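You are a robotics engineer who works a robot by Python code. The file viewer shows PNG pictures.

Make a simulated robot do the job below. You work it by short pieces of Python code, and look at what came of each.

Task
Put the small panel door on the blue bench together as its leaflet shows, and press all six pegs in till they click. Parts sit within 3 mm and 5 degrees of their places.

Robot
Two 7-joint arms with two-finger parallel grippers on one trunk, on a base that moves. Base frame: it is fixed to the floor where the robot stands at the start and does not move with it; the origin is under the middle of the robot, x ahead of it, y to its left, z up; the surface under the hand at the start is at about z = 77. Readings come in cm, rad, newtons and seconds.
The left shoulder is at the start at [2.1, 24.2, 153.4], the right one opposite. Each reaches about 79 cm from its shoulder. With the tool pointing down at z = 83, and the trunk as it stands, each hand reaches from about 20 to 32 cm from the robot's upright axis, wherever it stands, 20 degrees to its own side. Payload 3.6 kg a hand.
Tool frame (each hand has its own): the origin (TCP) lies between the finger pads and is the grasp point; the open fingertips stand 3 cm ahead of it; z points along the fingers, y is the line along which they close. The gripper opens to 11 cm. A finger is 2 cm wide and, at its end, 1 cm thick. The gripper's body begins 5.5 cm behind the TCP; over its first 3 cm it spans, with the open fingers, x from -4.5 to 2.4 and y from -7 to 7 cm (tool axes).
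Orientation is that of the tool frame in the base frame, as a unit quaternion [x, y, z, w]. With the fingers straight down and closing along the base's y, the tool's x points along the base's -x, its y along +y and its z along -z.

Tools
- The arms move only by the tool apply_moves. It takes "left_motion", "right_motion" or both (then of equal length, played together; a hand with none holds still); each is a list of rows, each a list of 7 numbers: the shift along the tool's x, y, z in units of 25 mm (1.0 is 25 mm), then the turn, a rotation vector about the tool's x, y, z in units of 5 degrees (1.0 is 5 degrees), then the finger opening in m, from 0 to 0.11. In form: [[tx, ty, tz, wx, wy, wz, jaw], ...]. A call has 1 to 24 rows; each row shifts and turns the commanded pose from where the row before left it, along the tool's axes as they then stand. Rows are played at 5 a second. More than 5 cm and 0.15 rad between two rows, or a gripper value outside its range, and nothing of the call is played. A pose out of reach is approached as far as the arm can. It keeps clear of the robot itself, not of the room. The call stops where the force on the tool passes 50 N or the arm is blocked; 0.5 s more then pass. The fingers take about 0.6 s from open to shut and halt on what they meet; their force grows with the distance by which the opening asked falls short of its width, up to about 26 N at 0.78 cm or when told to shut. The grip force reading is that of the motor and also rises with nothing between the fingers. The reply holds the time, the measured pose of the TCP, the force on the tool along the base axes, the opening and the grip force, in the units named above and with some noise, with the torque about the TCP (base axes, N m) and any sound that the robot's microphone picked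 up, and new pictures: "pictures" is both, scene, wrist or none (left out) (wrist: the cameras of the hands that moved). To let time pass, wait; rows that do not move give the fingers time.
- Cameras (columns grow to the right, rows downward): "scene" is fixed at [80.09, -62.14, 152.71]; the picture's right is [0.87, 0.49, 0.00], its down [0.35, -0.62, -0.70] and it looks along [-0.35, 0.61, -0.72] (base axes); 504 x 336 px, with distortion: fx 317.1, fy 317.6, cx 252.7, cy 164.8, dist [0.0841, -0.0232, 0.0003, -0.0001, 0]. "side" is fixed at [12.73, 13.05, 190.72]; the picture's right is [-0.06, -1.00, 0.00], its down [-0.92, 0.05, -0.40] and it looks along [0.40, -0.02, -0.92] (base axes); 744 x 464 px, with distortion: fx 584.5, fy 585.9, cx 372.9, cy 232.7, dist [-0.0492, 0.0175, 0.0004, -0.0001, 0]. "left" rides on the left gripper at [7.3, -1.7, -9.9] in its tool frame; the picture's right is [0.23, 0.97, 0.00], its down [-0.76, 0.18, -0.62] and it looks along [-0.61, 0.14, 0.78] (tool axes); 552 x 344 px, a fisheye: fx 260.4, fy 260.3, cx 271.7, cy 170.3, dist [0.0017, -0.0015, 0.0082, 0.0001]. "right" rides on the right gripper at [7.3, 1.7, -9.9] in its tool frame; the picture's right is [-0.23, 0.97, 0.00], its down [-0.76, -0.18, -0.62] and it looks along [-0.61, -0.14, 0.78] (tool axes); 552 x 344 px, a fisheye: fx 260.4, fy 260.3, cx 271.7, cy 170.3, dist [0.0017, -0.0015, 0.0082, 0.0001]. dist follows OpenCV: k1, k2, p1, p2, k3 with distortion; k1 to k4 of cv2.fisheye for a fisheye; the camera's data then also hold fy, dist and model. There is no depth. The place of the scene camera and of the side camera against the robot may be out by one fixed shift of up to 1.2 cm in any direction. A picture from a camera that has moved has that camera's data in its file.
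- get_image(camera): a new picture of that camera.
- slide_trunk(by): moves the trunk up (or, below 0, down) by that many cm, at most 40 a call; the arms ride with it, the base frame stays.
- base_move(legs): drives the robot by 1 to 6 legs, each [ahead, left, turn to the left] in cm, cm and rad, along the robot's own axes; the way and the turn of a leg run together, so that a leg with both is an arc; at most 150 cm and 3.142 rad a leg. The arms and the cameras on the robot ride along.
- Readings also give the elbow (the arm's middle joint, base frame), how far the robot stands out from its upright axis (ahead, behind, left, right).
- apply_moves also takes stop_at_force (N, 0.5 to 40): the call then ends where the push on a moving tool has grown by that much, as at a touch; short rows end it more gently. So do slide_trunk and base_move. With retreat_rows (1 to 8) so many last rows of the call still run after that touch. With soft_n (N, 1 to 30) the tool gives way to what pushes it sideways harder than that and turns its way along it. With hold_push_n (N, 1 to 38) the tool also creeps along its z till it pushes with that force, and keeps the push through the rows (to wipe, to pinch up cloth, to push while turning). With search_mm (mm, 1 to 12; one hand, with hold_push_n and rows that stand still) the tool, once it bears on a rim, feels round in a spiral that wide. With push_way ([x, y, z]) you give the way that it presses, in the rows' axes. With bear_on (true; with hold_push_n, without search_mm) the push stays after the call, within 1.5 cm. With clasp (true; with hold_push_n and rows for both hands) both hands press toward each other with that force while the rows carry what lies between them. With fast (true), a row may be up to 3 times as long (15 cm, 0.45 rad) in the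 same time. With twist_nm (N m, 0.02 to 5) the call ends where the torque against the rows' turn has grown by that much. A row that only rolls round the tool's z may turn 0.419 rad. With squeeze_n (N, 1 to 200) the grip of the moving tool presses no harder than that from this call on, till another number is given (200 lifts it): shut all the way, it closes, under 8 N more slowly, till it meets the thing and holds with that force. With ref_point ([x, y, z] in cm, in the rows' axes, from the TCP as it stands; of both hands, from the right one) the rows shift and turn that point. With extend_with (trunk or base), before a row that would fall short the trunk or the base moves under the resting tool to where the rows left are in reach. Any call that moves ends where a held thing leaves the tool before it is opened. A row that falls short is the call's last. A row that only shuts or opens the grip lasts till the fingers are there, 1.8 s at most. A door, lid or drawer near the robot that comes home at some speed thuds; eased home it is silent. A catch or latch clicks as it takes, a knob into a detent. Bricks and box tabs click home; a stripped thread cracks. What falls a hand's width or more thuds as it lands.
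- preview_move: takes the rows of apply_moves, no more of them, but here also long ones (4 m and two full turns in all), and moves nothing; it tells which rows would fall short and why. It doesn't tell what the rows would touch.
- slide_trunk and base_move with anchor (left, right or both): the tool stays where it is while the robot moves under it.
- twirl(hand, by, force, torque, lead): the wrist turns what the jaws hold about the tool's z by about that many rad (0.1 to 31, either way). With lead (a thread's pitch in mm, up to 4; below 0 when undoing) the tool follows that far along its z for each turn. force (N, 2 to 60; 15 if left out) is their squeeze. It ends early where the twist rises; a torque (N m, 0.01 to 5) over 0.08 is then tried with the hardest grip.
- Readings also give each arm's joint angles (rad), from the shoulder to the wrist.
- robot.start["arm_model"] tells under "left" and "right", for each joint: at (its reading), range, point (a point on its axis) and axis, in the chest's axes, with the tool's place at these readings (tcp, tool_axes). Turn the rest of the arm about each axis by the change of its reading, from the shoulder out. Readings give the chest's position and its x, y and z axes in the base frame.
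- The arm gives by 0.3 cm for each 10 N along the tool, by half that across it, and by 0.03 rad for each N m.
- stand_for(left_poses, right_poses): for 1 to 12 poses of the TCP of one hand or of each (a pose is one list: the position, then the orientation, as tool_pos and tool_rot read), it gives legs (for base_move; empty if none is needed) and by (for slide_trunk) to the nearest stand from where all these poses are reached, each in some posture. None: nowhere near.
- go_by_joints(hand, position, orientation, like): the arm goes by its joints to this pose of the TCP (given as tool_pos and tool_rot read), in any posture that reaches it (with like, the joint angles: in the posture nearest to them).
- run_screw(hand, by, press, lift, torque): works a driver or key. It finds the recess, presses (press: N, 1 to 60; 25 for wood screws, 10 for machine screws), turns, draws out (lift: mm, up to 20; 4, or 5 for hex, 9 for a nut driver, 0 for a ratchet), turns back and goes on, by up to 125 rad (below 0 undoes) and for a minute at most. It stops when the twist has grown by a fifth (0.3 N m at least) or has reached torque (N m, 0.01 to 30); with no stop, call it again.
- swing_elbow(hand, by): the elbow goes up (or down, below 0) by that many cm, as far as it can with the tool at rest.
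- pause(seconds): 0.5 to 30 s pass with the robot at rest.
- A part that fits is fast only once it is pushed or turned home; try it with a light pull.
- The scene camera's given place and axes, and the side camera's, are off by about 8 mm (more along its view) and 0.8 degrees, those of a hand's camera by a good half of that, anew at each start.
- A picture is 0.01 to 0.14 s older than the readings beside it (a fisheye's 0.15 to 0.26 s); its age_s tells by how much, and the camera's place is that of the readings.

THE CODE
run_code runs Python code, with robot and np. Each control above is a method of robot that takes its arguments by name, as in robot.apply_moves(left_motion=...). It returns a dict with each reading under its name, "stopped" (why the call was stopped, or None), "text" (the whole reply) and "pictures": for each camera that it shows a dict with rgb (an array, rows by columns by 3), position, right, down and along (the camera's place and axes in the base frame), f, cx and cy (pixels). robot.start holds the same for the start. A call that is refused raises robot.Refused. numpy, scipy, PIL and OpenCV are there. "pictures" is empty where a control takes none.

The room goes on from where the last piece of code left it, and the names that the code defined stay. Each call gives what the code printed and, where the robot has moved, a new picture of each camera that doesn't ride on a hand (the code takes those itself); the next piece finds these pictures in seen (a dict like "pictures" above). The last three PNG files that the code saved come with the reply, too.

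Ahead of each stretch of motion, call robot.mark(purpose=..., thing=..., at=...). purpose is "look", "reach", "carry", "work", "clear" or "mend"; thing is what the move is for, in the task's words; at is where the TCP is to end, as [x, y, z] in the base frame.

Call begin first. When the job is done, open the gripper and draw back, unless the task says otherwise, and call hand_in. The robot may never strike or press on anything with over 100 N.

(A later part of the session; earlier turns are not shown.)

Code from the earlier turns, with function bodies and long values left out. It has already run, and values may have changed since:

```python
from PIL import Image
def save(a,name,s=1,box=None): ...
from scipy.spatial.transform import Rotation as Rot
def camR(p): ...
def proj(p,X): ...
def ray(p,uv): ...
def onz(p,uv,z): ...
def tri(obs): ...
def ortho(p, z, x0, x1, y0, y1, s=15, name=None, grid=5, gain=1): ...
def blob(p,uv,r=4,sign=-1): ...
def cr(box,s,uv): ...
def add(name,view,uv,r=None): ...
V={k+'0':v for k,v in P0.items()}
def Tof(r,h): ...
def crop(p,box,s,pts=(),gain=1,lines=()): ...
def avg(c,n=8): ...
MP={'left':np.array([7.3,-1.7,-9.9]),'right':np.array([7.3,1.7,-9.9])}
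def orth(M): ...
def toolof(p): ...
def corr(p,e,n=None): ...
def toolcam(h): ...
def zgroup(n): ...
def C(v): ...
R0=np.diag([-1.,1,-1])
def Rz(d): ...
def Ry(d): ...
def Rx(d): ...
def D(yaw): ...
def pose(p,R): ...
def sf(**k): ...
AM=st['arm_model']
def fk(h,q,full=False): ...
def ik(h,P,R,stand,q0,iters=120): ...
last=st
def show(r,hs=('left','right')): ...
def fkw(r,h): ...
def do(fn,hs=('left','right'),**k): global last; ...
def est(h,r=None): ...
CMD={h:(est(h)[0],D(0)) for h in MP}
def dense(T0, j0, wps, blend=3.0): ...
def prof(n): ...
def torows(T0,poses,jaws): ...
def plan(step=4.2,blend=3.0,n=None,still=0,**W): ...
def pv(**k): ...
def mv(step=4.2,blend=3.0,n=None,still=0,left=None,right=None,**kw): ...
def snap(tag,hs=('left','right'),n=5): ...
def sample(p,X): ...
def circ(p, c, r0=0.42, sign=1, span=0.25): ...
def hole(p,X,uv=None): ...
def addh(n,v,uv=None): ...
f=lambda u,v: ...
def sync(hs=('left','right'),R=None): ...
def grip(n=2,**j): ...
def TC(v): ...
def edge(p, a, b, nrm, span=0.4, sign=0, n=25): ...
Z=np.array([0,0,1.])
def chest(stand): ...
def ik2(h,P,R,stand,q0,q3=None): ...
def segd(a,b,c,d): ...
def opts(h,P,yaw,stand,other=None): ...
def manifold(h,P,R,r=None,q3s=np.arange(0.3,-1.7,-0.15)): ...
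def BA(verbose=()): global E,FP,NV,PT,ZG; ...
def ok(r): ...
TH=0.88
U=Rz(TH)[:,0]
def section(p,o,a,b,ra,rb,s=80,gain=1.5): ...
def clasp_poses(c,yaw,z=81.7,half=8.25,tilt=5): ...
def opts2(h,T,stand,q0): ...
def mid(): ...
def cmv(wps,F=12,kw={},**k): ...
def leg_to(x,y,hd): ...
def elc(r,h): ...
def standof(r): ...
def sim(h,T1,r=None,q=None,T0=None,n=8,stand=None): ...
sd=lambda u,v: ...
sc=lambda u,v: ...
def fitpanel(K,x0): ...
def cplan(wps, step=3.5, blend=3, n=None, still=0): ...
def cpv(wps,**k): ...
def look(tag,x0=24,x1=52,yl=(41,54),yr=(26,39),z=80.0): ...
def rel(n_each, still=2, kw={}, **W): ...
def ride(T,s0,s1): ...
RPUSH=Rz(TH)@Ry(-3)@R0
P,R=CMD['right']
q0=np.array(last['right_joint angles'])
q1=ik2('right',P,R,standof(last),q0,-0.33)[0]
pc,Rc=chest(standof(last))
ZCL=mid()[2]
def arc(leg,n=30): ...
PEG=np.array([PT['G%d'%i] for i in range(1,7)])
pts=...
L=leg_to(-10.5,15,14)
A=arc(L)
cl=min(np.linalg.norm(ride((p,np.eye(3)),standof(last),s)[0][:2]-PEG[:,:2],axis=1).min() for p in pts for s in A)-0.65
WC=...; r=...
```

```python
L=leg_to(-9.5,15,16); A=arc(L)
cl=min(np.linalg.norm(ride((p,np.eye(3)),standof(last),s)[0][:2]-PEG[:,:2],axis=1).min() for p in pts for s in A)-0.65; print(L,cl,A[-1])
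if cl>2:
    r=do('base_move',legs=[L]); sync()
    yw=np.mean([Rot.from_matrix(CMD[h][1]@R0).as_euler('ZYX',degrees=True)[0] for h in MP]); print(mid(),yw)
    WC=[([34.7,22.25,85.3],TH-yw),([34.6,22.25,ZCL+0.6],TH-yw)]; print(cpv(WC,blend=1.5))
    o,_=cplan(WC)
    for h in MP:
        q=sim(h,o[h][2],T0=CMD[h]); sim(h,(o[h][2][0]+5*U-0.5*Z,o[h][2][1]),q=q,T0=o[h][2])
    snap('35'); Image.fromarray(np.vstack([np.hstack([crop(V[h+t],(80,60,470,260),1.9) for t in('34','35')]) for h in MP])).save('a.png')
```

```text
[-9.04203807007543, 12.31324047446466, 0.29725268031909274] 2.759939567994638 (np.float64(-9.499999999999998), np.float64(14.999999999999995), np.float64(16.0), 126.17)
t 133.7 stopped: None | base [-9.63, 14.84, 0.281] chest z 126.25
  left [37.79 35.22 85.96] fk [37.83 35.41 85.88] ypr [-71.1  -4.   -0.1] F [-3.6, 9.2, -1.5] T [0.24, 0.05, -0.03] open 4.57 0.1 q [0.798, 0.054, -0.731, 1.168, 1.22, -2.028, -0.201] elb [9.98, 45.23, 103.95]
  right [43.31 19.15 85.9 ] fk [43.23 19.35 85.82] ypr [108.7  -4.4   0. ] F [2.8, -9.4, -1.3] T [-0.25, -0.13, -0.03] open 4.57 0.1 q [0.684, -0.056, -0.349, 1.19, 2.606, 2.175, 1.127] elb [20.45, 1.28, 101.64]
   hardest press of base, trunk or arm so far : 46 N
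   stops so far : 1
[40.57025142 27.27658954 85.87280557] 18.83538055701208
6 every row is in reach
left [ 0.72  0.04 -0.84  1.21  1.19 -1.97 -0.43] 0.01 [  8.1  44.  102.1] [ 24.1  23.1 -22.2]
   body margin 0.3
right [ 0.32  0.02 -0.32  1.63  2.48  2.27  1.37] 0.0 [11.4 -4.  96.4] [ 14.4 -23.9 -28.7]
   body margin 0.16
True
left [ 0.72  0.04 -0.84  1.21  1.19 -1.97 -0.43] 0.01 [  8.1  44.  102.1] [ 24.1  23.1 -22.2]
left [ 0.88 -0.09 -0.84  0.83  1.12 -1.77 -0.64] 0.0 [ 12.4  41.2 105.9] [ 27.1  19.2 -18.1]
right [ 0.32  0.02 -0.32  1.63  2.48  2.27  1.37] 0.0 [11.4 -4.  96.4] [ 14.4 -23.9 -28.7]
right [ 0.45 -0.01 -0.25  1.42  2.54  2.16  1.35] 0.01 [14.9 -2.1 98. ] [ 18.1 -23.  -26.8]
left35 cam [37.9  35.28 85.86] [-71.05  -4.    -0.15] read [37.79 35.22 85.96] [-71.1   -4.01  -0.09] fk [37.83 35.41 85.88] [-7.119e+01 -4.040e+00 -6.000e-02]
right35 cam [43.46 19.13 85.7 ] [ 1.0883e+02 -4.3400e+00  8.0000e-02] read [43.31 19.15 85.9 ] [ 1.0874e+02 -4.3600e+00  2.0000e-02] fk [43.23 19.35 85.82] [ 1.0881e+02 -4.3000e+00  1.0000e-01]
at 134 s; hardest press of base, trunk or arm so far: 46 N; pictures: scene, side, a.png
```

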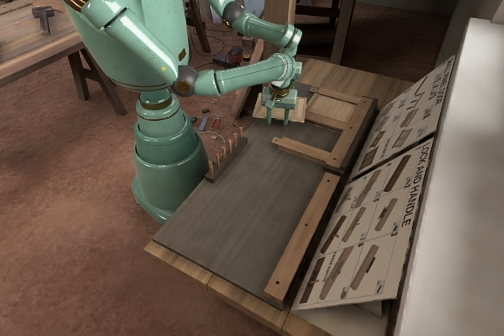

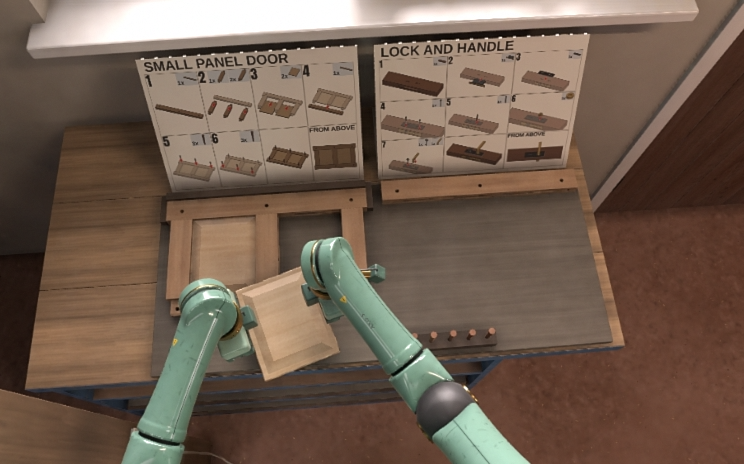

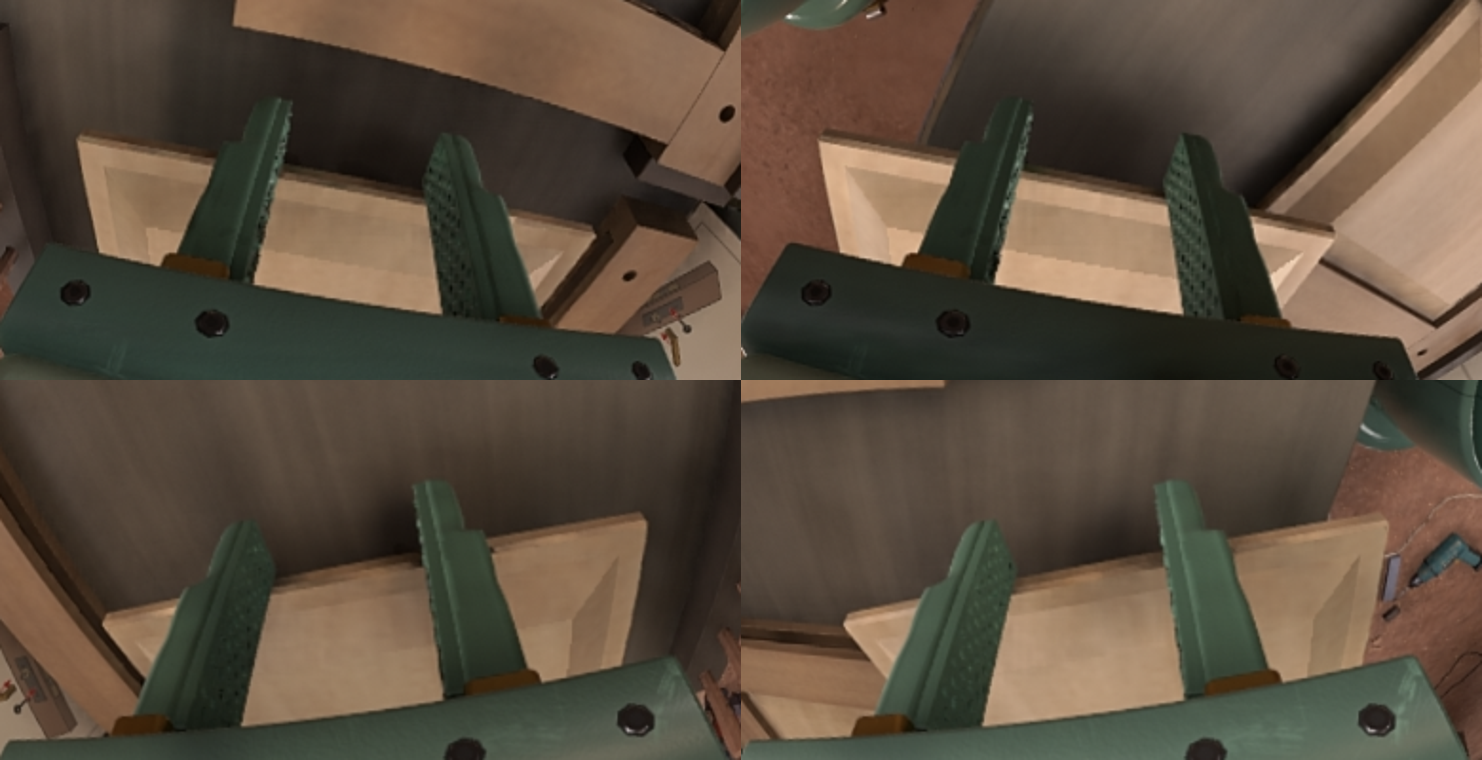

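```python
WC=[([34.65,22.25,85.0],TH-yw),([34.6,22.23,ZCL+0.1],TH-yw)]
r=cmv(WC,blend=1.2,n=11,still=2,F=10); print(elc(r,'right'))
look('36',24,52,(23,36),(8,21),79.9)
for n,v in [('hM','left36'),('hR','right36')]: print(n,v,onz(C(v),hole(C(v),PT[n])[0],ZG[1]).round(2))
```

```text
t 136.6 stopped: None | base [-9.62, 14.83, 0.281] chest z 126.24
  left [34.26 30.71 82.21] fk [34.16 30.58 82.15] ypr [-88.9  -4.    0.2] F [0.5, 10.1, -2.3] T [0.25, -0.09, -0.04] open 4.57 0.3 q [0.71, 0.042, -0.843, 1.225, 1.173, -1.953, -0.431] elb [7.79, 44.19, 101.76]
  right [34.73 13.74 82.02] fk [34.51 13.52 82.05] ypr [91.  -4.2  0.1] F [0.0, -10.3, 0.1] T [-0.28, -0.07, 0.04] open 4.58 0.4 q [0.304, -0.009, -0.291, 1.628, 2.443, 2.265, 1.333] elb [10.95, -3.21, 96.22]
   left_mean force : [0.29, 10.32, -1.63]
   right_mean force : [0.48, -10.0, -0.85]
   left joints allow a turn about the tool's z of : [2.618, -2.443]
   right joints allow a turn about the tool's z of : [0.349, -4.712]
   hardest press of base, trunk or arm so far : 46 N
   stops so far : 1
mid [34.46 22.16 82.11] wanted [34.6  22.23 82.11] span 16.99 yaw 1.24 dz 0.19
[ 14.277945   -22.97484531 -28.87082558]
left36 cam [34.4  30.68 82.25] [-88.8   -3.87   0.24] read [34.26 30.71 82.21] [-88.87  -3.97   0.2 ] fk [34.16 30.58 82.15] [-88.87  -3.98   0.16]
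right36 cam [34.68 13.75 81.97] [91.04 -4.13  0.19] read [34.73 13.74 82.02] [91.05 -4.22  0.12] fk [34.51 13.52 82.05] [90.95 -4.08  0.27]
hM left36 [45.28 31.32 80.01]
hR right36 [45.56 13.54 80.01]
at 137 s; hardest press of base, trunk or arm so far: 46 N; pictures: scene, side, a.png, b.png
```

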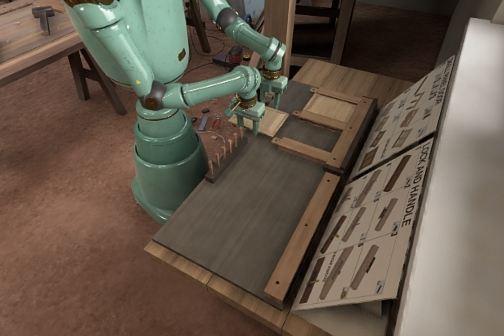

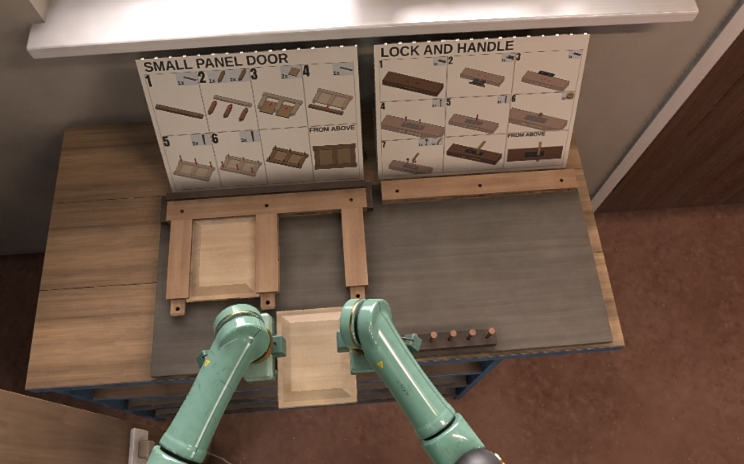

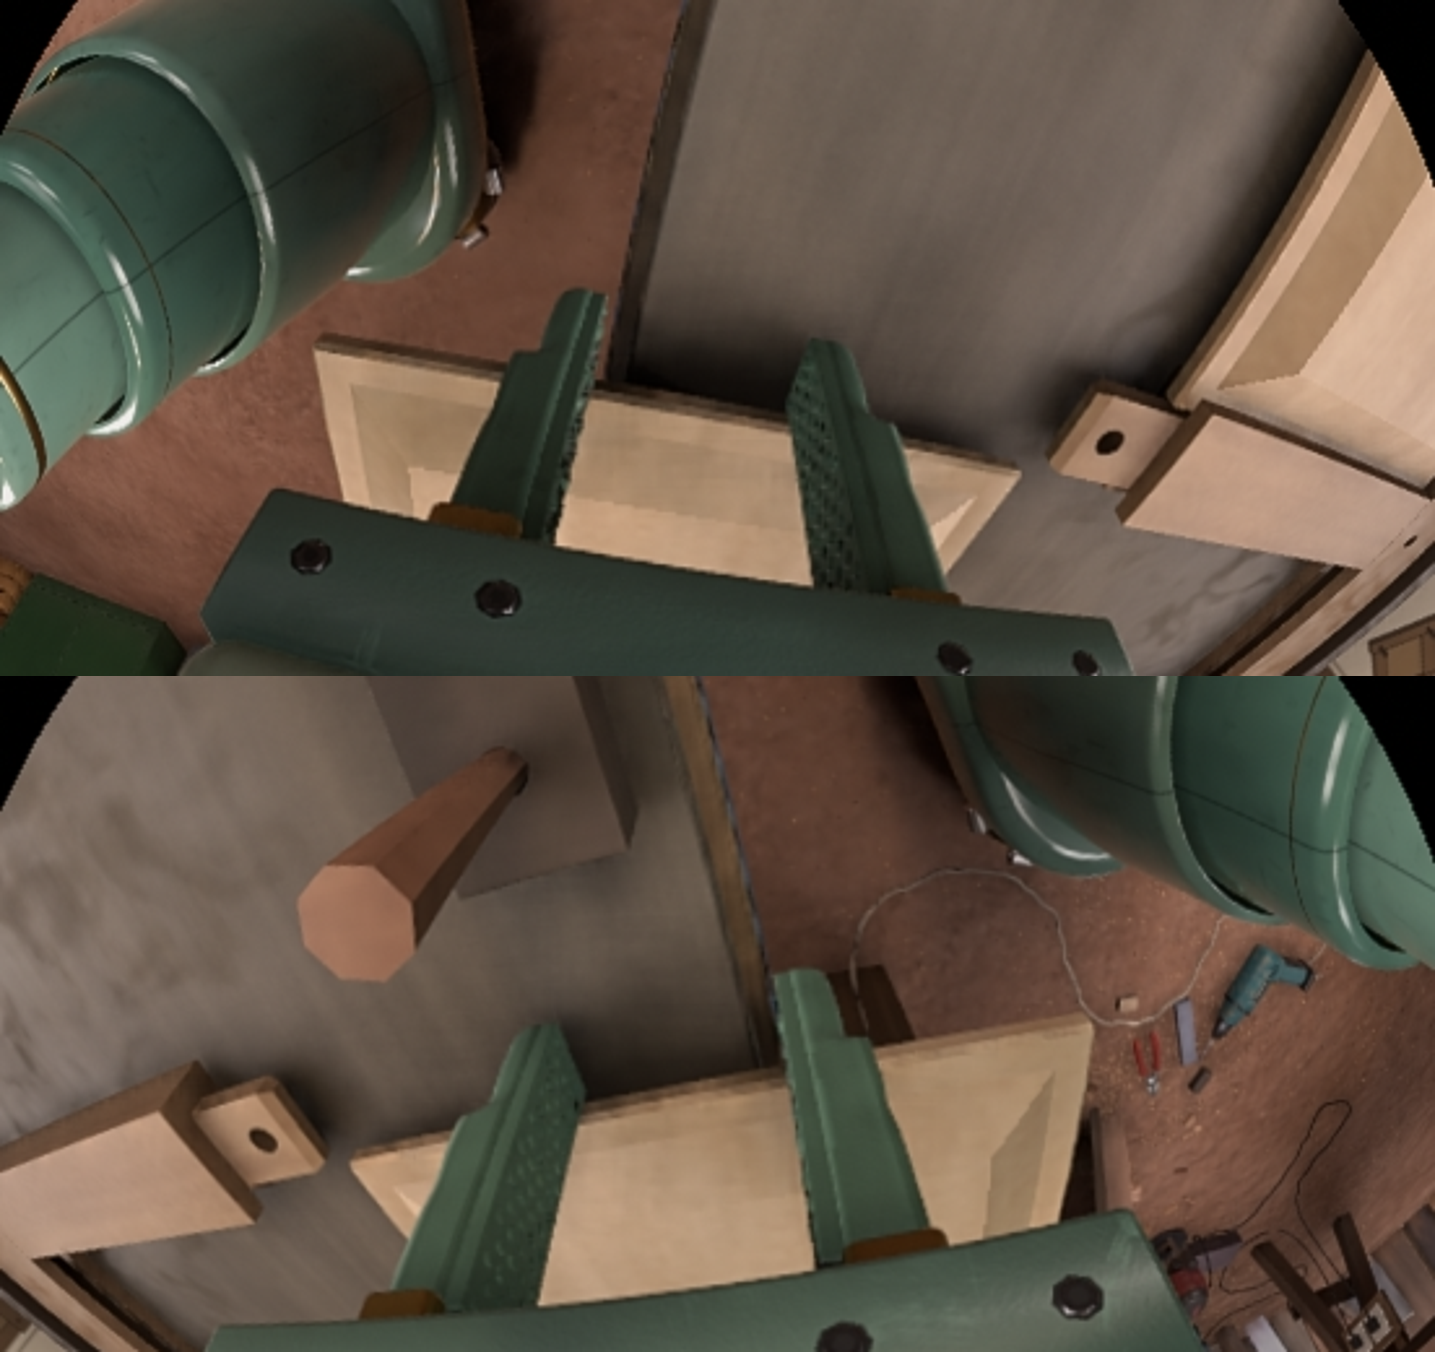

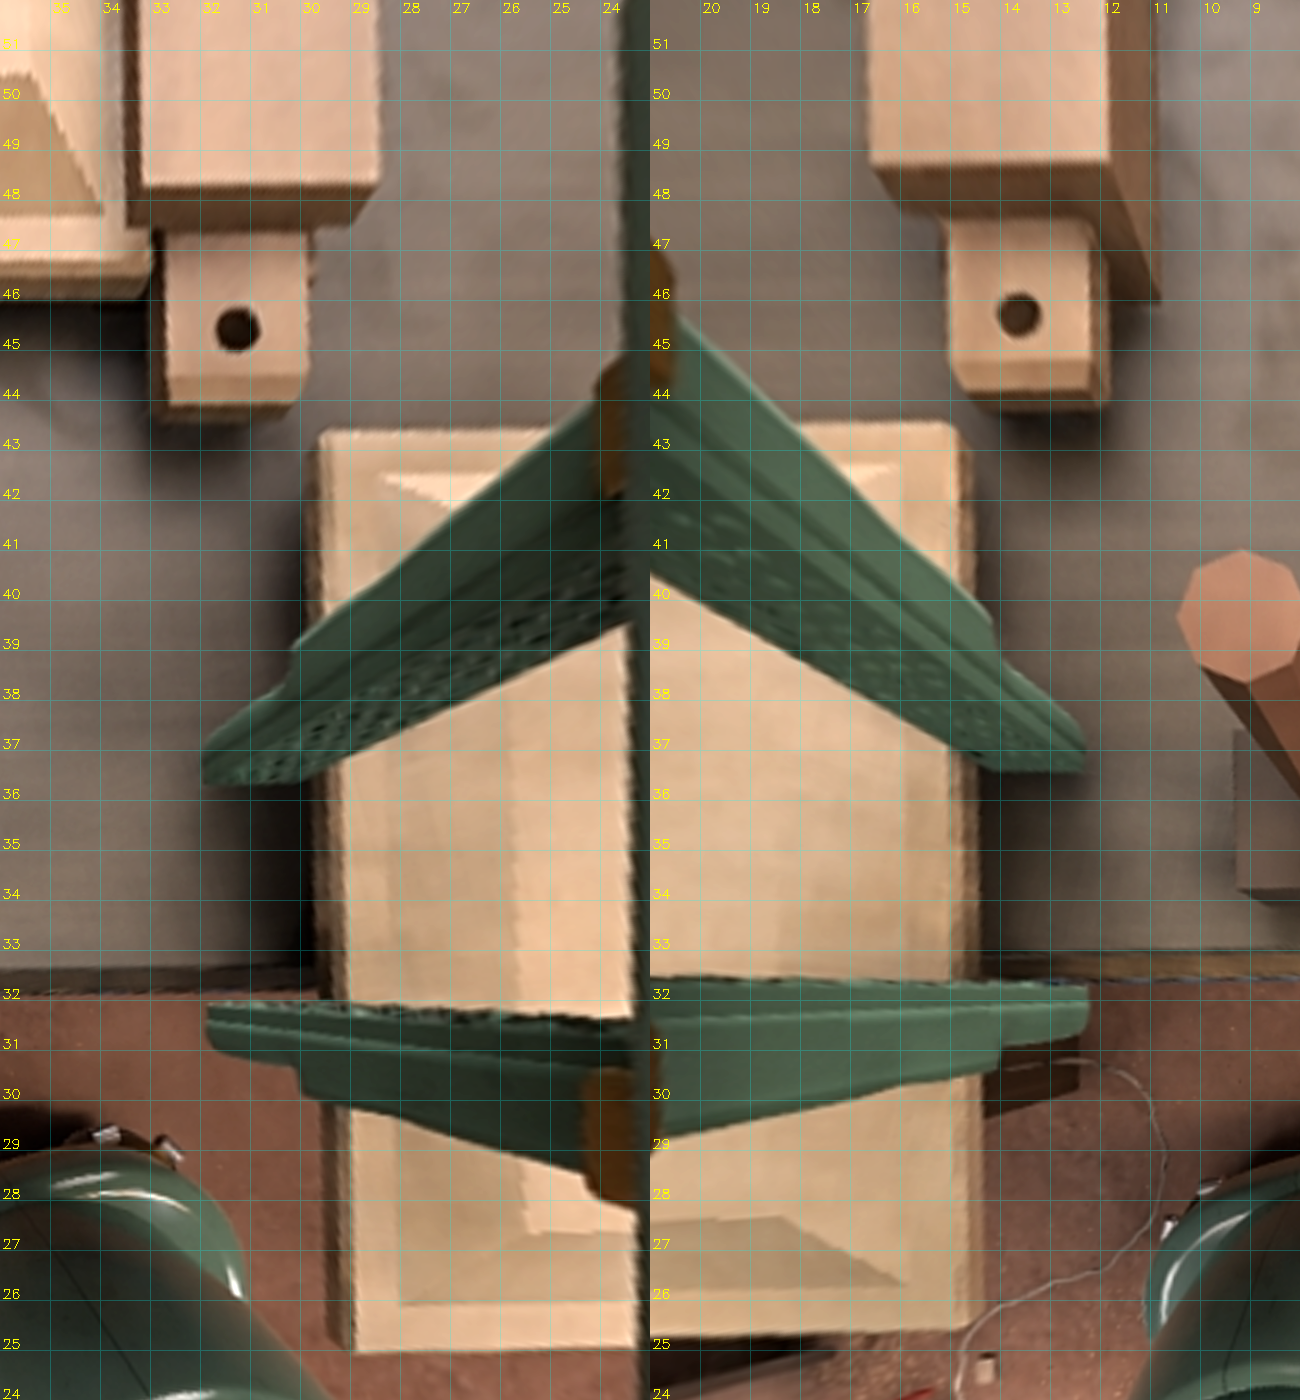

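```python
m=mid()+[0,0.13,-0.2]
WC=[(m+0.3*U,-0.15),(m+5.6*U,-0.15)]
if cpv(WC,blend=0.2):
    robot.mark(purpose='work',thing='second panel into the grooves',at=[39.9,30.9,81.9])
    r=cmv(WC,blend=0.2,n=13,still=2,F=7,kw=dict(stop_at_force=10))
    look('37',28,54,(23,36),(8,21),79.9)
    for n,v in [('hM','left37'),('hR','right37')]: print(n,v,onz(C(v),hole(C(v),PT[n])[0],ZG[1]).round(2))
```

```text
2 every row is in reach
left [ 0.9  -0.1  -0.84  0.79  1.12 -1.74 -0.67] 0.0 [ 12.8  40.9 106.4] [ 27.3  18.8 -17.6]
   body margin 0.22
right [ 0.46 -0.05 -0.2   1.39  2.5   2.14  1.32] 0.0 [14.8 -1.2 98.2] [ 18.3 -22.1 -26.6]
   body margin 0.14
t 139.8 stopped: None | base [-9.62, 14.83, 0.281] chest z 126.23
  left [40.06 30.72 82.19] fk [39.84 30.7  82.02] ypr [-89.1  -4.2  -0. ] F [-0.9, 7.1, 0.1] T [0.19, 0.05, -0.01] open 4.53 0.4 q [0.895, -0.099, -0.834, 0.803, 1.119, -1.744, -0.66] elb [12.59, 41.32, 106.26]
  right [40.17 13.78 81.92] fk [40.15 13.74 81.97] ypr [90.9 -4.4  0.3] F [0.0, -7.8, -1.5] T [-0.15, 0.05, -0.04] open 4.57 0.4 q [0.459, -0.052, -0.194, 1.395, 2.485, 2.159, 1.3] elb [14.99, -0.96, 97.96]
   left_mean force : [-0.92, 7.19, -0.02]
   right_mean force : [0.39, -6.47, -0.53]
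   left joints allow a turn about the tool's z of : [2.269, -3.84]
   right joints allow a turn about the tool's z of : [0.698, -4.538]
   hardest press of base, trunk or arm so far : 46 N
   stops so far : 1
mid [40.08 22.29 81.99] wanted [40.06 22.38 81.91] span 16.99 yaw 0.68 dz 0.19
left37 cam [40.03 30.93 82.05] [-89.22  -4.31   0.14] read [40.06 30.72 82.19] [-8.911e+01 -4.210e+00 -3.000e-02] fk [39.84 30.7  82.02] [-8.908e+01 -4.260e+00  6.000e-02]
right37 cam [40.22 13.88 81.79] [90.86 -4.48  0.42] read [40.17 13.78 81.92] [90.88 -4.38  0.29] fk [40.15 13.74 81.97] [90.92 -4.44  0.29]
hM left37 [45.43 31.18 80.01]
hR right37 [45.62 13.58 80.01]
at 140 s; hardest press of base, trunk or arm so far: 46 N; pictures: scene, side, a.png, b.png
```

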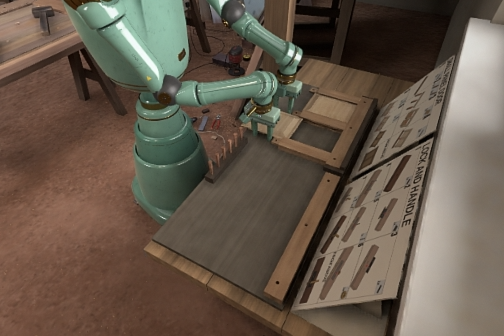

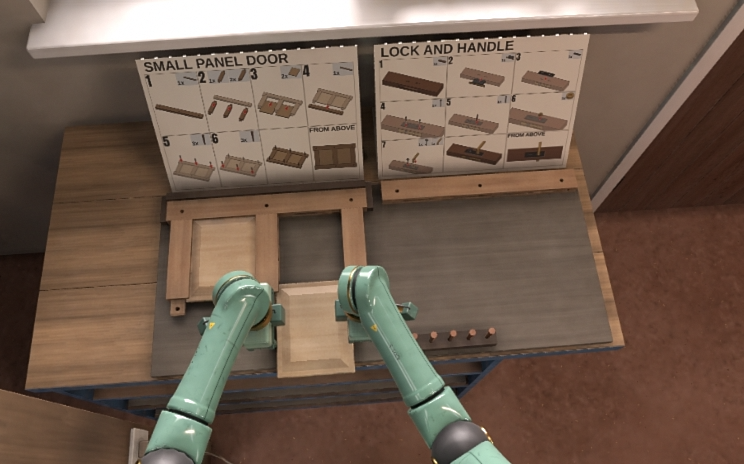

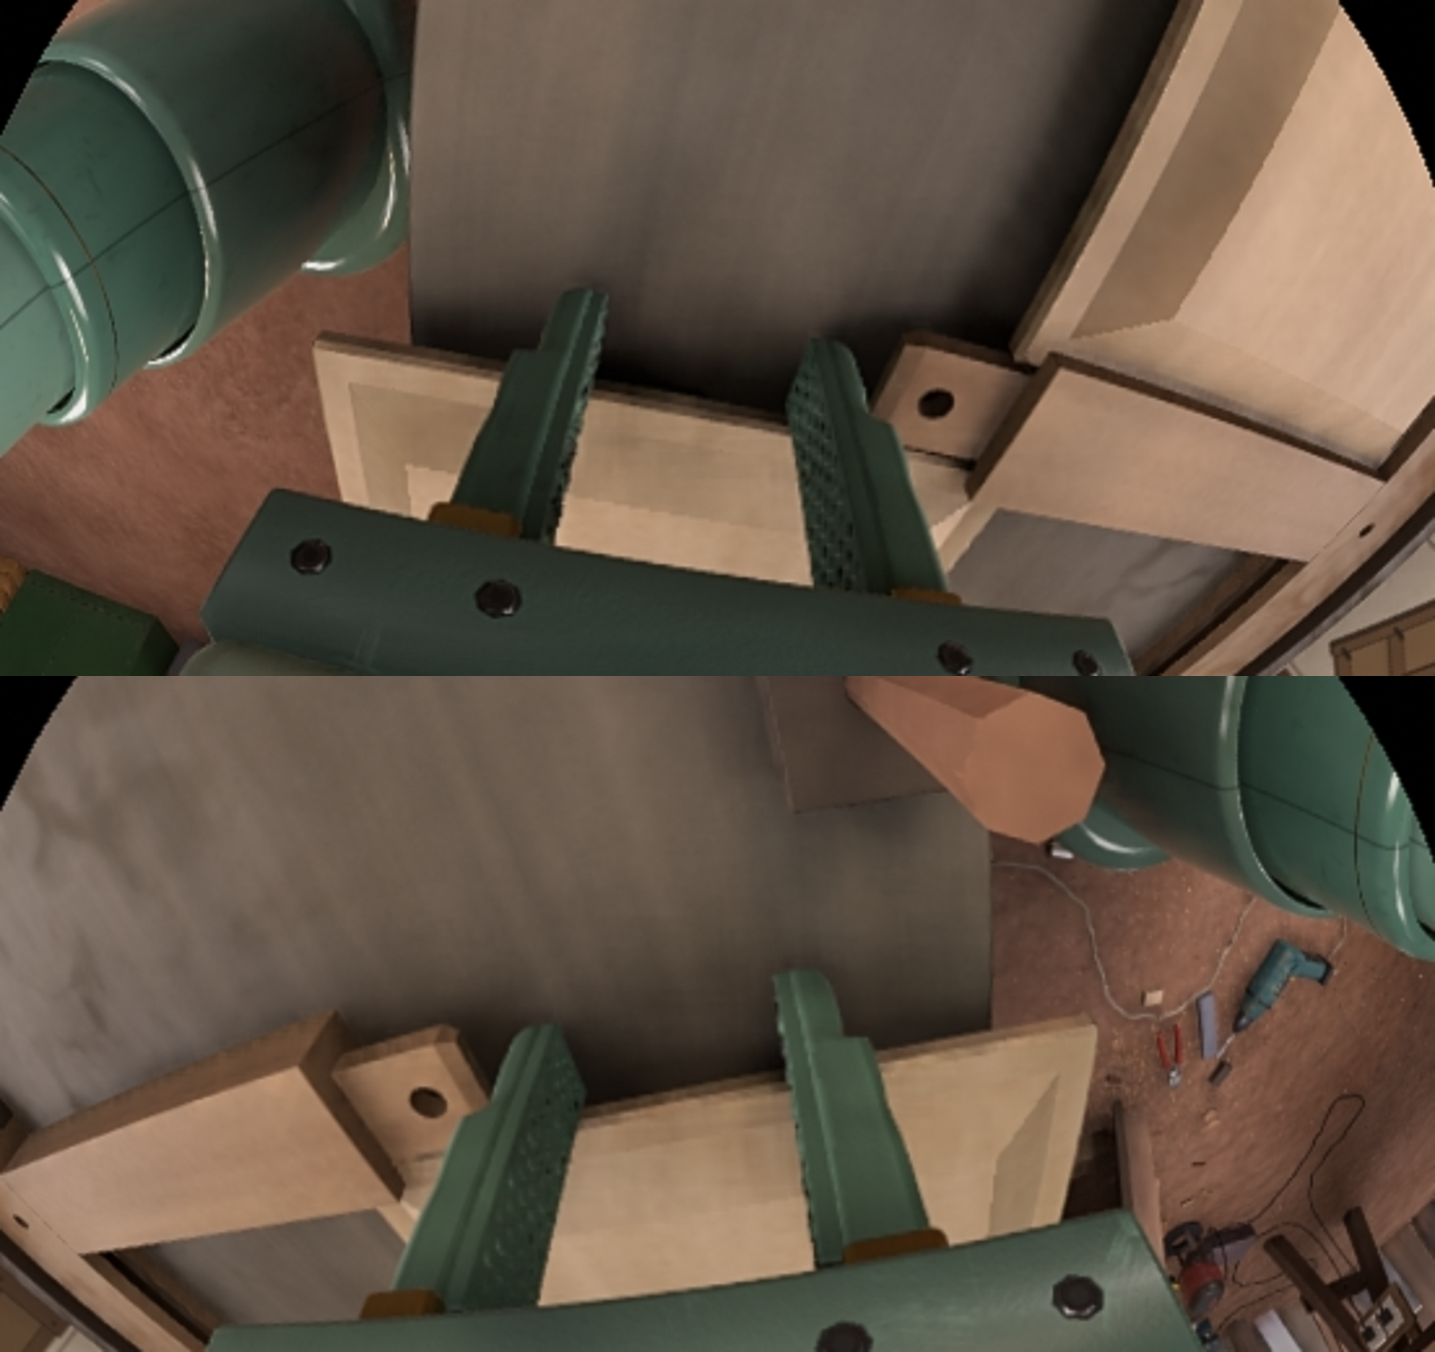

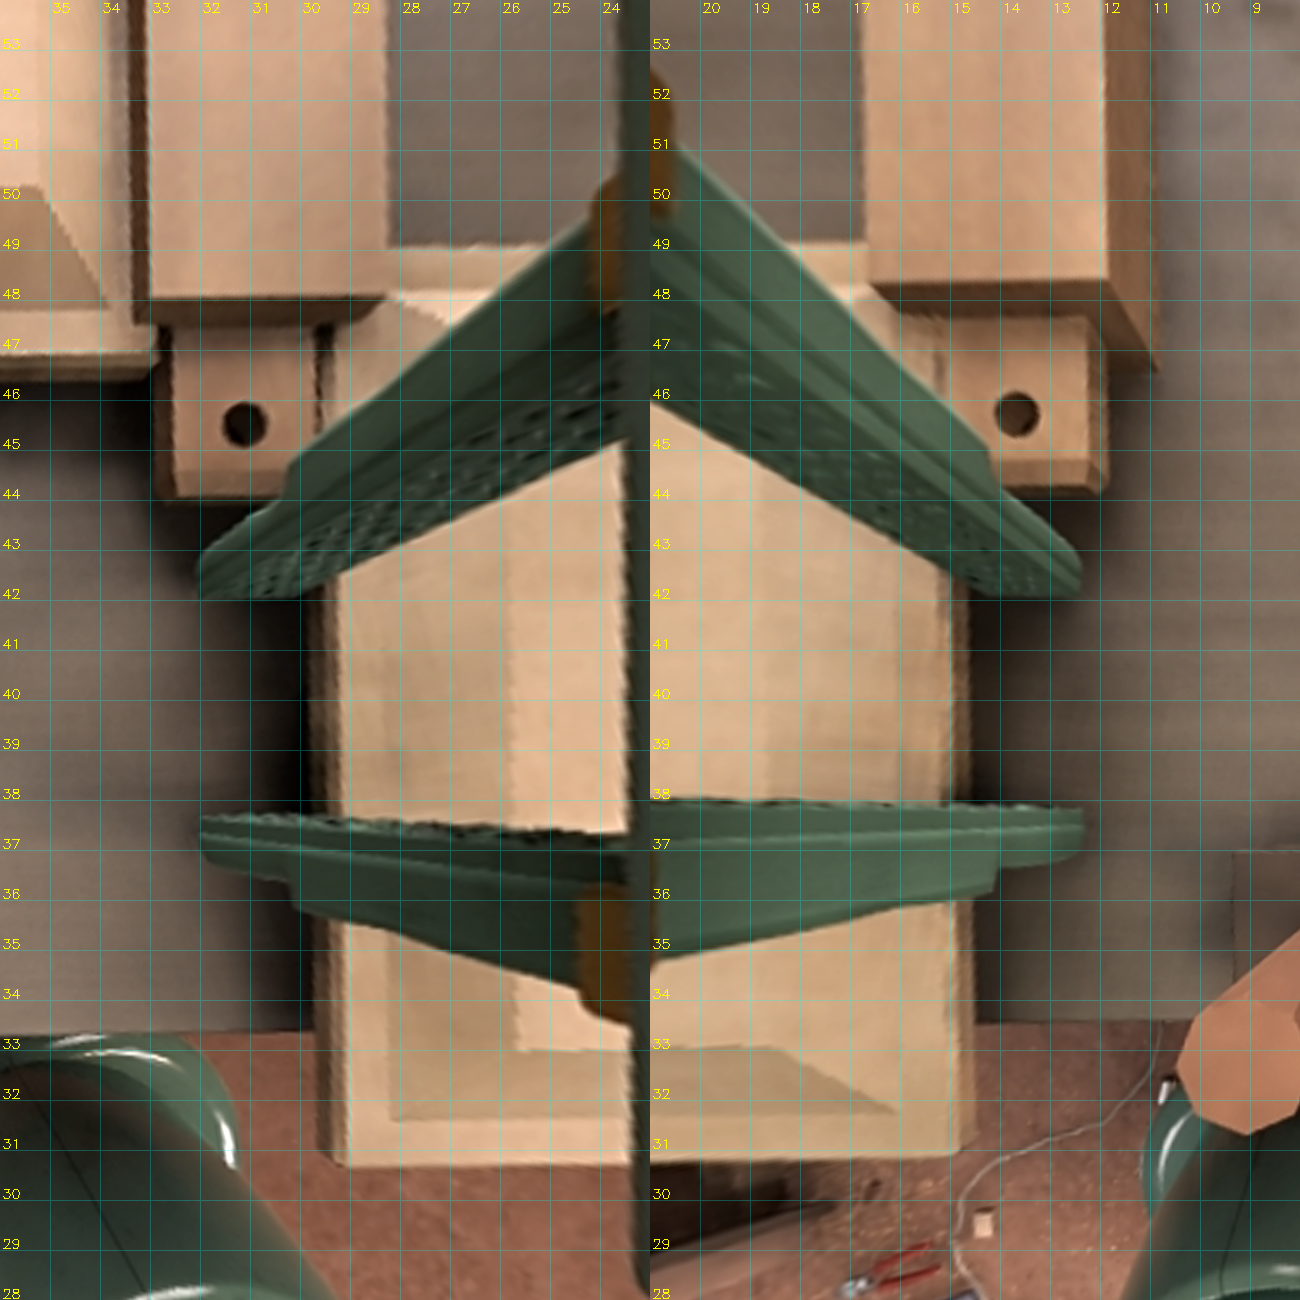

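```python
import inspect
Image.fromarray(crop(avg('side'),(0,0,744,464),2)).save('a.png')
Image.fromarray(crop(avg('scene'),(0,0,504,336),2.5)).save('b.png')
```

```text
at 140 s; hardest press of base, trunk or arm so far: 46 N; pictures: a.png, b.png
```

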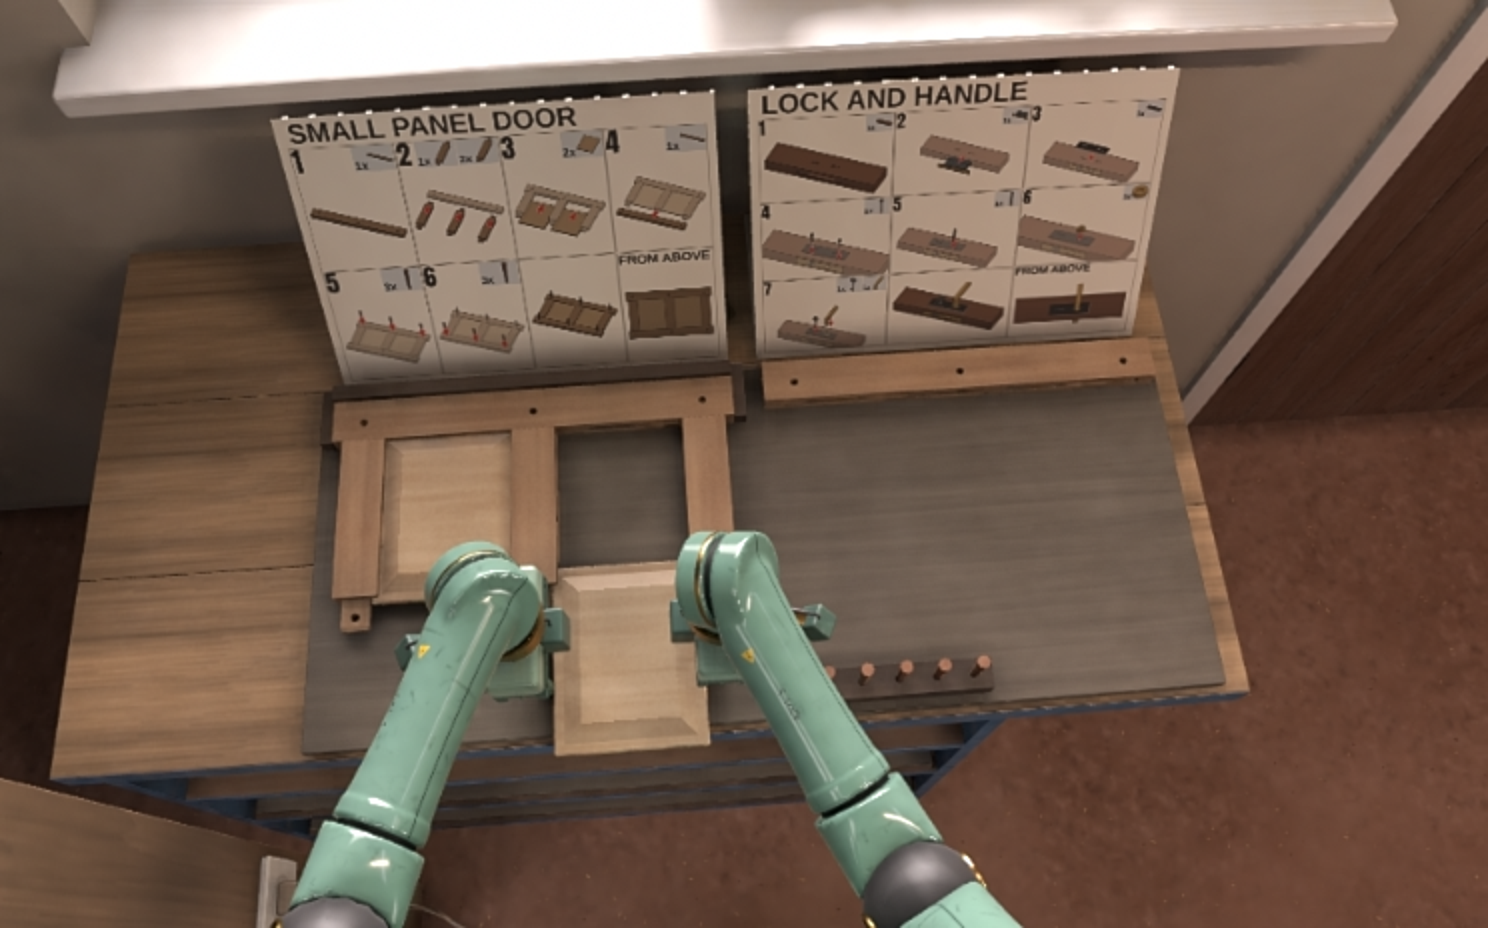

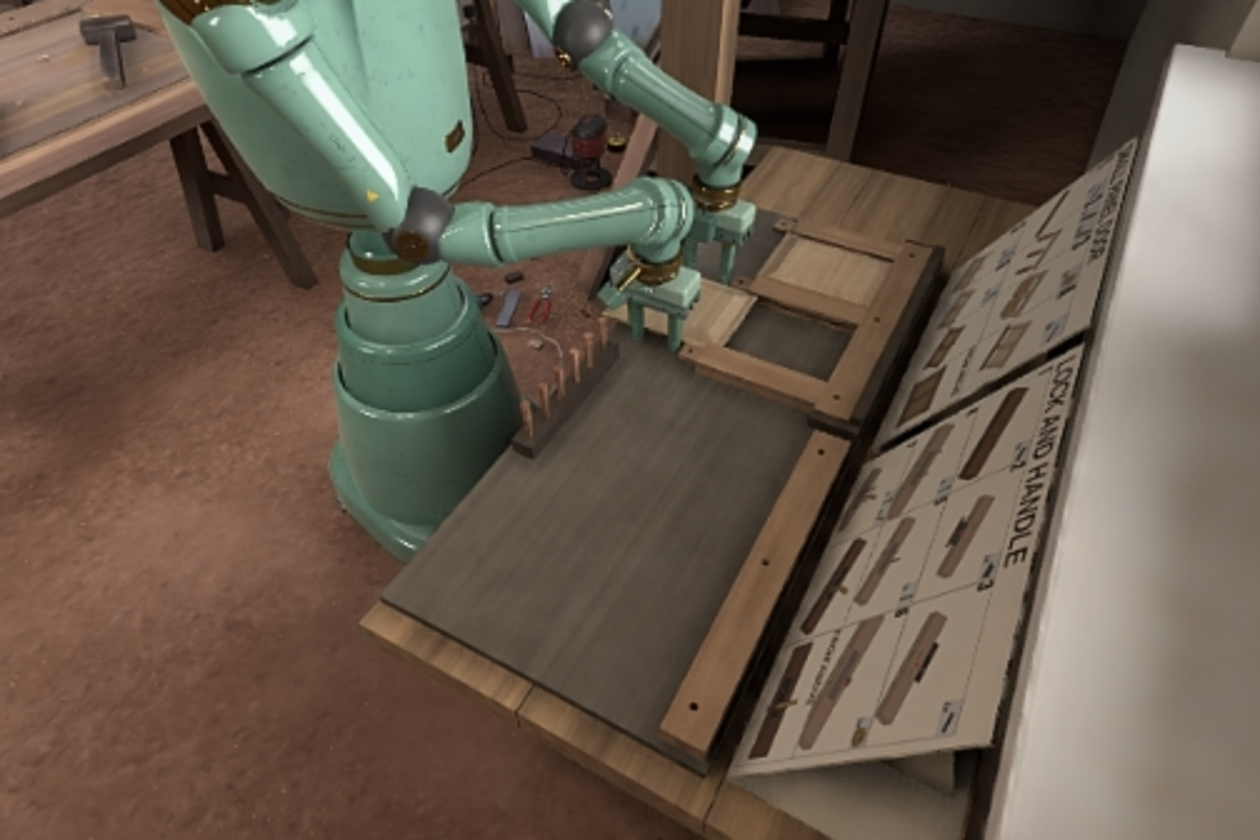

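```python
print(np.array(AM['left']['range']).round(2).tolist())
def best(h,P,R,stand,q0=None,verbose=False,yaw=0):
    lo,hi=np.array(AM[h]['range']).T; out=[]
    if q0 is None:
        q0=np.array([0.7,0,0,1.2,0.7,-2.2,0.6+np.radians(yaw-stand[2])]) if h=='left' else np.array([0.7,0,0,1.2,2.3,2.2,2.6-np.radians(yaw-stand[2])])
    for q3 in (0.3,0,-0.3,-0.6,-0.9,-1.2,-1.5):
        q,e,(sh,el,wr),elc=ik2(h,P,R,stand,np.clip(q0,-2.9,2.9),q3)
        if e<0.1:
            m=min(np.min(q-lo),np.min(hi-q),q[1]+0.03+0.33*q[0],q[3]-0.25)
            out.append((m,q,el,sh))
    if not out: return (-9,None,None,None)
    return max(out,key=lambda o:o[0])
TP={'P1':((28.8,22.15,82.1),0),'P2':((45.8,22.4,82.1),0),'pick':((68.65,-10.75,82.05),-90),'place':((42,28.3,82.05),90),'push':((39,31.3,82.1),0),
'G1':((35.6,7.2,88),-22),'G6':((35.7,-10.75,88),-22),'tL':((66,49.3,90),-22),'tR':((66.5,13.8,90),-22),'hL':((45.2,49,88),-22),'hR':((45.7,13.5,88),-22)}
print(' '*24,'  '.join('%5s'%k for k in TP))
for st in [(0,2,-26),(0,-2,-20),(0,8,-20),(0,8,-35),(-3,4,-35),(0,12,-30)]:
    for zc in (126,118,110):
        print('%-24s'%str((*st,zc)),'  '.join('%5.2f'%best('left',P,D(y),(*st,zc),yaw=y)[0] for P,y in TP.values()))
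print(best('left',(45,22,82),D(0),(0,0,0,126))[3],best('left',(45,22,82),D(0),(0,0,0,110))[3])
```

```text
[[-1.15, 2.97], [-0.4, 2.57], [-2.57, 2.57], [0.03, 2.51], [-2.86, 2.86], [-2.86, 2.86], [-3.0, 3.0]]
                            P1     P2   pick  place   push     G1     G6     tL     tR     hL     hR
(0, 2, -26, 126)          0.15   0.60  -9.00   0.29   0.44   0.27   0.73  -0.06   0.82   0.77   0.49
(0, 2, -26, 118)         -9.00   0.34  -9.00  -9.00   0.20   0.04   0.54   0.57   0.93   0.54   0.27
(0, 2, -26, 110)         -9.00   0.12   0.51   0.02  -9.00  -9.00   0.37   0.78   0.71   0.34   0.09
(0, -2, -20, 126)         0.20   0.68  -9.00   0.42   0.54   0.28   0.71  -9.00   0.68   0.87   0.54
(0, -2, -20, 118)        -9.00   0.42  -9.00   0.09   0.29   0.05   0.50  -0.01   0.95   0.68   0.33
(0, -2, -20, 110)        -9.00   0.20   0.43   0.14   0.09  -9.00   0.34   0.52   0.73   0.50   0.15
(0, 8, -20, 126)          0.22   0.70  -9.00   0.11   0.45   0.48   0.43   0.33   0.49   0.73   0.66
(0, 8, -20, 118)         -9.00   0.43  -9.00  -9.00   0.19   0.27   0.47   0.72   0.86   0.55   0.44
(0, 8, -20, 110)         -9.00   0.20  -9.00  -9.00  -9.00   0.10   0.47   0.77   0.70   0.42   0.26
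(0, 8, -35, 126)          0.11   0.51  -9.00   0.12   0.34   0.27   0.75   0.67   0.97   0.65   0.43
(0, 8, -35, 118)         -9.00   0.25  -9.00  -9.00   0.09   0.04   0.60   0.68   0.92   0.39   0.21
(0, 8, -35, 110)         -9.00   0.03   0.57  -9.00  -9.00  -9.00   0.43   0.67   0.70   0.12   0.03
(-3, 4, -35, 126)         0.15   0.61  -9.00   0.19   0.46   0.26   0.73  -9.00   0.82   0.61   0.49
(-3, 4, -35, 118)        -9.00   0.36  -9.00  -9.00   0.22   0.03   0.51   0.48   0.91   0.44   0.27
(-3, 4, -35, 110)        -9.00   0.15   0.53   0.08   0.04  -9.00   0.34   0.66   0.71   0.20   0.10
(0, 12, -30, 126)         0.17   0.59  -9.00   0.10   0.35   0.43   0.52   0.74   0.76   0.59   0.57
(0, 12, -30, 118)        -9.00   0.33  -9.00  -9.00   0.09   0.22   0.57   0.90   0.94   0.41   0.35
(0, 12, -30, 110)        -9.00   0.10  -9.00  -9.00  -9.00   0.04   0.56   0.68   0.72   0.29   0.17
[  5.08339326  24.17       125.85943456] [ 10.25677309  24.17       109.55479358]
at 140 s; hardest press of base, trunk or arm so far: 46 N; pictures: none, as the robot has not moved
```

```python
TP={'P1':((28.8,22.15,82.1),0),'P2':((45.8,22.4,82.1),0),'pk-90':((68.65,-13.75,82.05),-90),'pk90':((68.65,-13.75,82.05),90),'pl90':((39.9,31.3,82.05),90),'pl-90':((39.9,31.3,82.05),-90),'pl-90h':((39.9,31.3,92),-90),'push':((35.5,31.3,82.1),0),'pushh':((36.5,31.3,85),0),
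'G1':((35.6,7.2,91),-22),'G6':((35.7,-10.75,88),-22),'tL':((66,49.3,86),-22),'tR':((66.5,13.8,86),-22),'hL':((45.2,49,88),-22),'hR':((45.7,13.5,91),-22)}
print(' '*22,' '.join('%6s'%k for k in TP))
for stn in [(0,1,-24),(0,-1,-18),(-1,3,-30)]:
    for zc in (126,122,118,114,111):
        print('%-22s'%str((*stn,zc)),' '.join('%6.2f'%best('left',P,D(y),(*stn,zc),yaw=y)[0] for P,y in TP.values()))
print(type(st), st if isinstance(st,tuple) else '')
s0=standof(last)
q=sim('left',(np.array([28.8,22.15,82.1]),RPUSH),n=20); print('margin',q[1]+0.03+0.33*q[0])
opts2('left',(np.array([28.8,22.15,82.1]),RPUSH),s0,q)
s1=(0,1,-24,126.2)
for s in np.linspace(0,1,11)[1:]:
    stn=tuple(np.array(s0)+s*(np.array(s1)-s0)); q,e,(sh,el,wr),ec=ik2('left',[28.8,22.15,82.1],RPUSH,stn,q); print(np.round(stn,1),q.round(2),round(e,2),el.round(0),round(q[1]+0.03+0.33*q[0],2))
```

```text
P1     P2  pk-90   pk90   pl90  pl-90 pl-90h   push  pushh     G1     G6     tL     tR     hL     hR
(0, 1, -24, 126)         0.16   0.62  -9.00  -9.00   0.35   0.50   0.26   0.38   0.32   0.21   0.72  -9.00   0.66   0.81   0.45
(0, 1, -24, 122)         0.02   0.49  -9.00  -9.00   0.18   0.37   0.17   0.25   0.20   0.10   0.64  -9.00   0.85   0.69   0.35
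(0, 1, -24, 118)        -9.00   0.37  -9.00  -9.00   0.06   0.25   0.10   0.13   0.09  -9.00   0.54   0.38   1.00   0.59   0.25
(0, 1, -24, 114)        -9.00   0.25  -9.00  -9.00   0.10   0.14   0.04   0.02  -9.00  -9.00   0.45   0.57   0.93   0.48   0.17
(0, 1, -24, 111)        -9.00   0.17  -9.00  -9.00   0.07   0.07  -9.00  -9.00  -9.00  -9.00   0.39   0.68   0.85   0.41   0.12
(0, -1, -18, 126)        0.21   0.70  -9.00  -9.00   0.44   0.57   0.34   0.44   0.39   0.26   0.66  -9.00   0.44   0.92   0.52
(0, -1, -18, 122)        0.07   0.57  -9.00  -9.00   0.27   0.44   0.25   0.31   0.27   0.16   0.67  -9.00   0.68   0.83   0.42
(0, -1, -18, 118)       -9.00   0.44  -9.00  -9.00   0.13   0.32   0.17   0.19   0.16   0.06   0.57  -9.00   0.87   0.73   0.33
(0, -1, -18, 114)       -9.00   0.33  -9.00  -9.00   0.14   0.21   0.11   0.08   0.06  -9.00   0.49   0.32   0.94   0.64   0.25
(0, -1, -18, 111)       -9.00   0.24  -9.00  -9.00   0.14   0.14   0.07  -9.00  -9.00  -9.00   0.43   0.49   0.86   0.58   0.19
(-1, 3, -30, 126)        0.15   0.59  -9.00  -9.00   0.25   0.46   0.23   0.35   0.29   0.19   0.74  -9.00   0.74   0.72   0.42
(-1, 3, -30, 122)       -9.00   0.46  -9.00  -9.00  -9.00   0.34   0.14   0.22   0.17   0.08   0.62   0.24   0.91   0.60   0.31
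(-1, 3, -30, 118)       -9.00   0.33  -9.00  -9.00  -9.00   0.22   0.06   0.10   0.07  -9.00   0.52   0.49   1.00   0.48   0.22
(-1, 3, -30, 114)       -9.00   0.22  -9.00  -9.00   0.07   0.12  -9.00  -9.00  -9.00  -9.00   0.43   0.65   0.92   0.37   0.14
(-1, 3, -30, 111)       -9.00   0.14   0.21   0.21   0.05   0.05  -9.00  -9.00  -9.00  -9.00   0.38   0.72   0.84   0.29   0.09
<class 'tuple'> (0, 12, -30)
left [ 0.4  -0.22 -0.69  1.4   0.75 -2.14  1.2 ] 0.0 [ 1.8 34.4 98.1] [ 15.6  15.6 -26.9]
margin -0.05645616324766281
left [28.8 22.2 82.1] (-9.62, 14.83, np.float64(16.100114043176134), 126.23)
      [ 0.3  -0.36 -0.5   1.4   0.5  -2.11  0.99] [ 0. 30. 99.] [ 13.  12. -27.]
      [ 0.4  -0.21 -0.7   1.4   0.77 -2.14  1.21] [ 2. 35. 98.] [ 16.  16. -27.]
      [ 0.53 -0.09 -0.9   1.4   0.98 -2.1   1.37] [ 4. 39. 99.] [ 19.  19. -26.]
      [ 0.66 -0.   -1.1   1.4   1.14 -2.01  1.48] [  7.  42. 101.] [ 22.  22. -24.]
      [ 0.81  0.05 -1.3   1.4   1.26 -1.88  1.55] [  9.  44. 103.] [ 25.  23. -21.]
[ -8.7  13.4  12.1 126.2] [ 0.32 -0.15 -0.62  1.54  0.78 -2.21  1.23] 0.0 [ 2. 34. 97.] -0.01
[ -7.7  12.1   8.1 126.2] [ 0.25 -0.08 -0.55  1.67  0.81 -2.27  1.25] 0.0 [ 2. 34. 96.] 0.03
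[ -6.7  10.7   4.1 126.2] [ 0.17 -0.02 -0.48  1.79  0.84 -2.31  1.27] 0.0 [ 2. 34. 95.] 0.06
[-5.800e+00  9.300e+00  1.000e-01  1.262e+02] [ 0.09  0.04 -0.41  1.9   0.87 -2.33  1.29] 0.0 [ 2. 33. 95.] 0.09
[ -4.8   7.9  -3.9 126.2] [-0.    0.09 -0.33  2.    0.9  -2.33  1.3 ] 0.0 [ 2. 34. 95.] 0.12
[ -3.8   6.5  -8.  126.2] [-0.1   0.15 -0.25  2.1   0.93 -2.31  1.31] 0.0 [ 2. 34. 95.] 0.15
[ -2.9   5.1 -12.  126.2] [-0.21  0.21 -0.17  2.18  0.95 -2.27  1.31] 0.0 [ 2. 35. 96.] 0.17
[ -1.9   3.8 -16.  126.2] [-0.33  0.27 -0.09  2.25  0.95 -2.19  1.3 ] 0.0 [ 3. 36. 97.] 0.19
[ -1.    2.4 -20.  126.2] [-0.47  0.32 -0.01  2.31  0.95 -2.08  1.28] 0.0 [ 3. 37. 99.] 0.19
[  0.    1.  -24.  126.2] [-0.62  0.35  0.09  2.36  0.92 -1.94  1.25] 0.0 [  4.  38. 102.] 0.17
at 140 s; hardest press of base, trunk or arm so far: 46 N; pictures: none, as the robot has not moved
```

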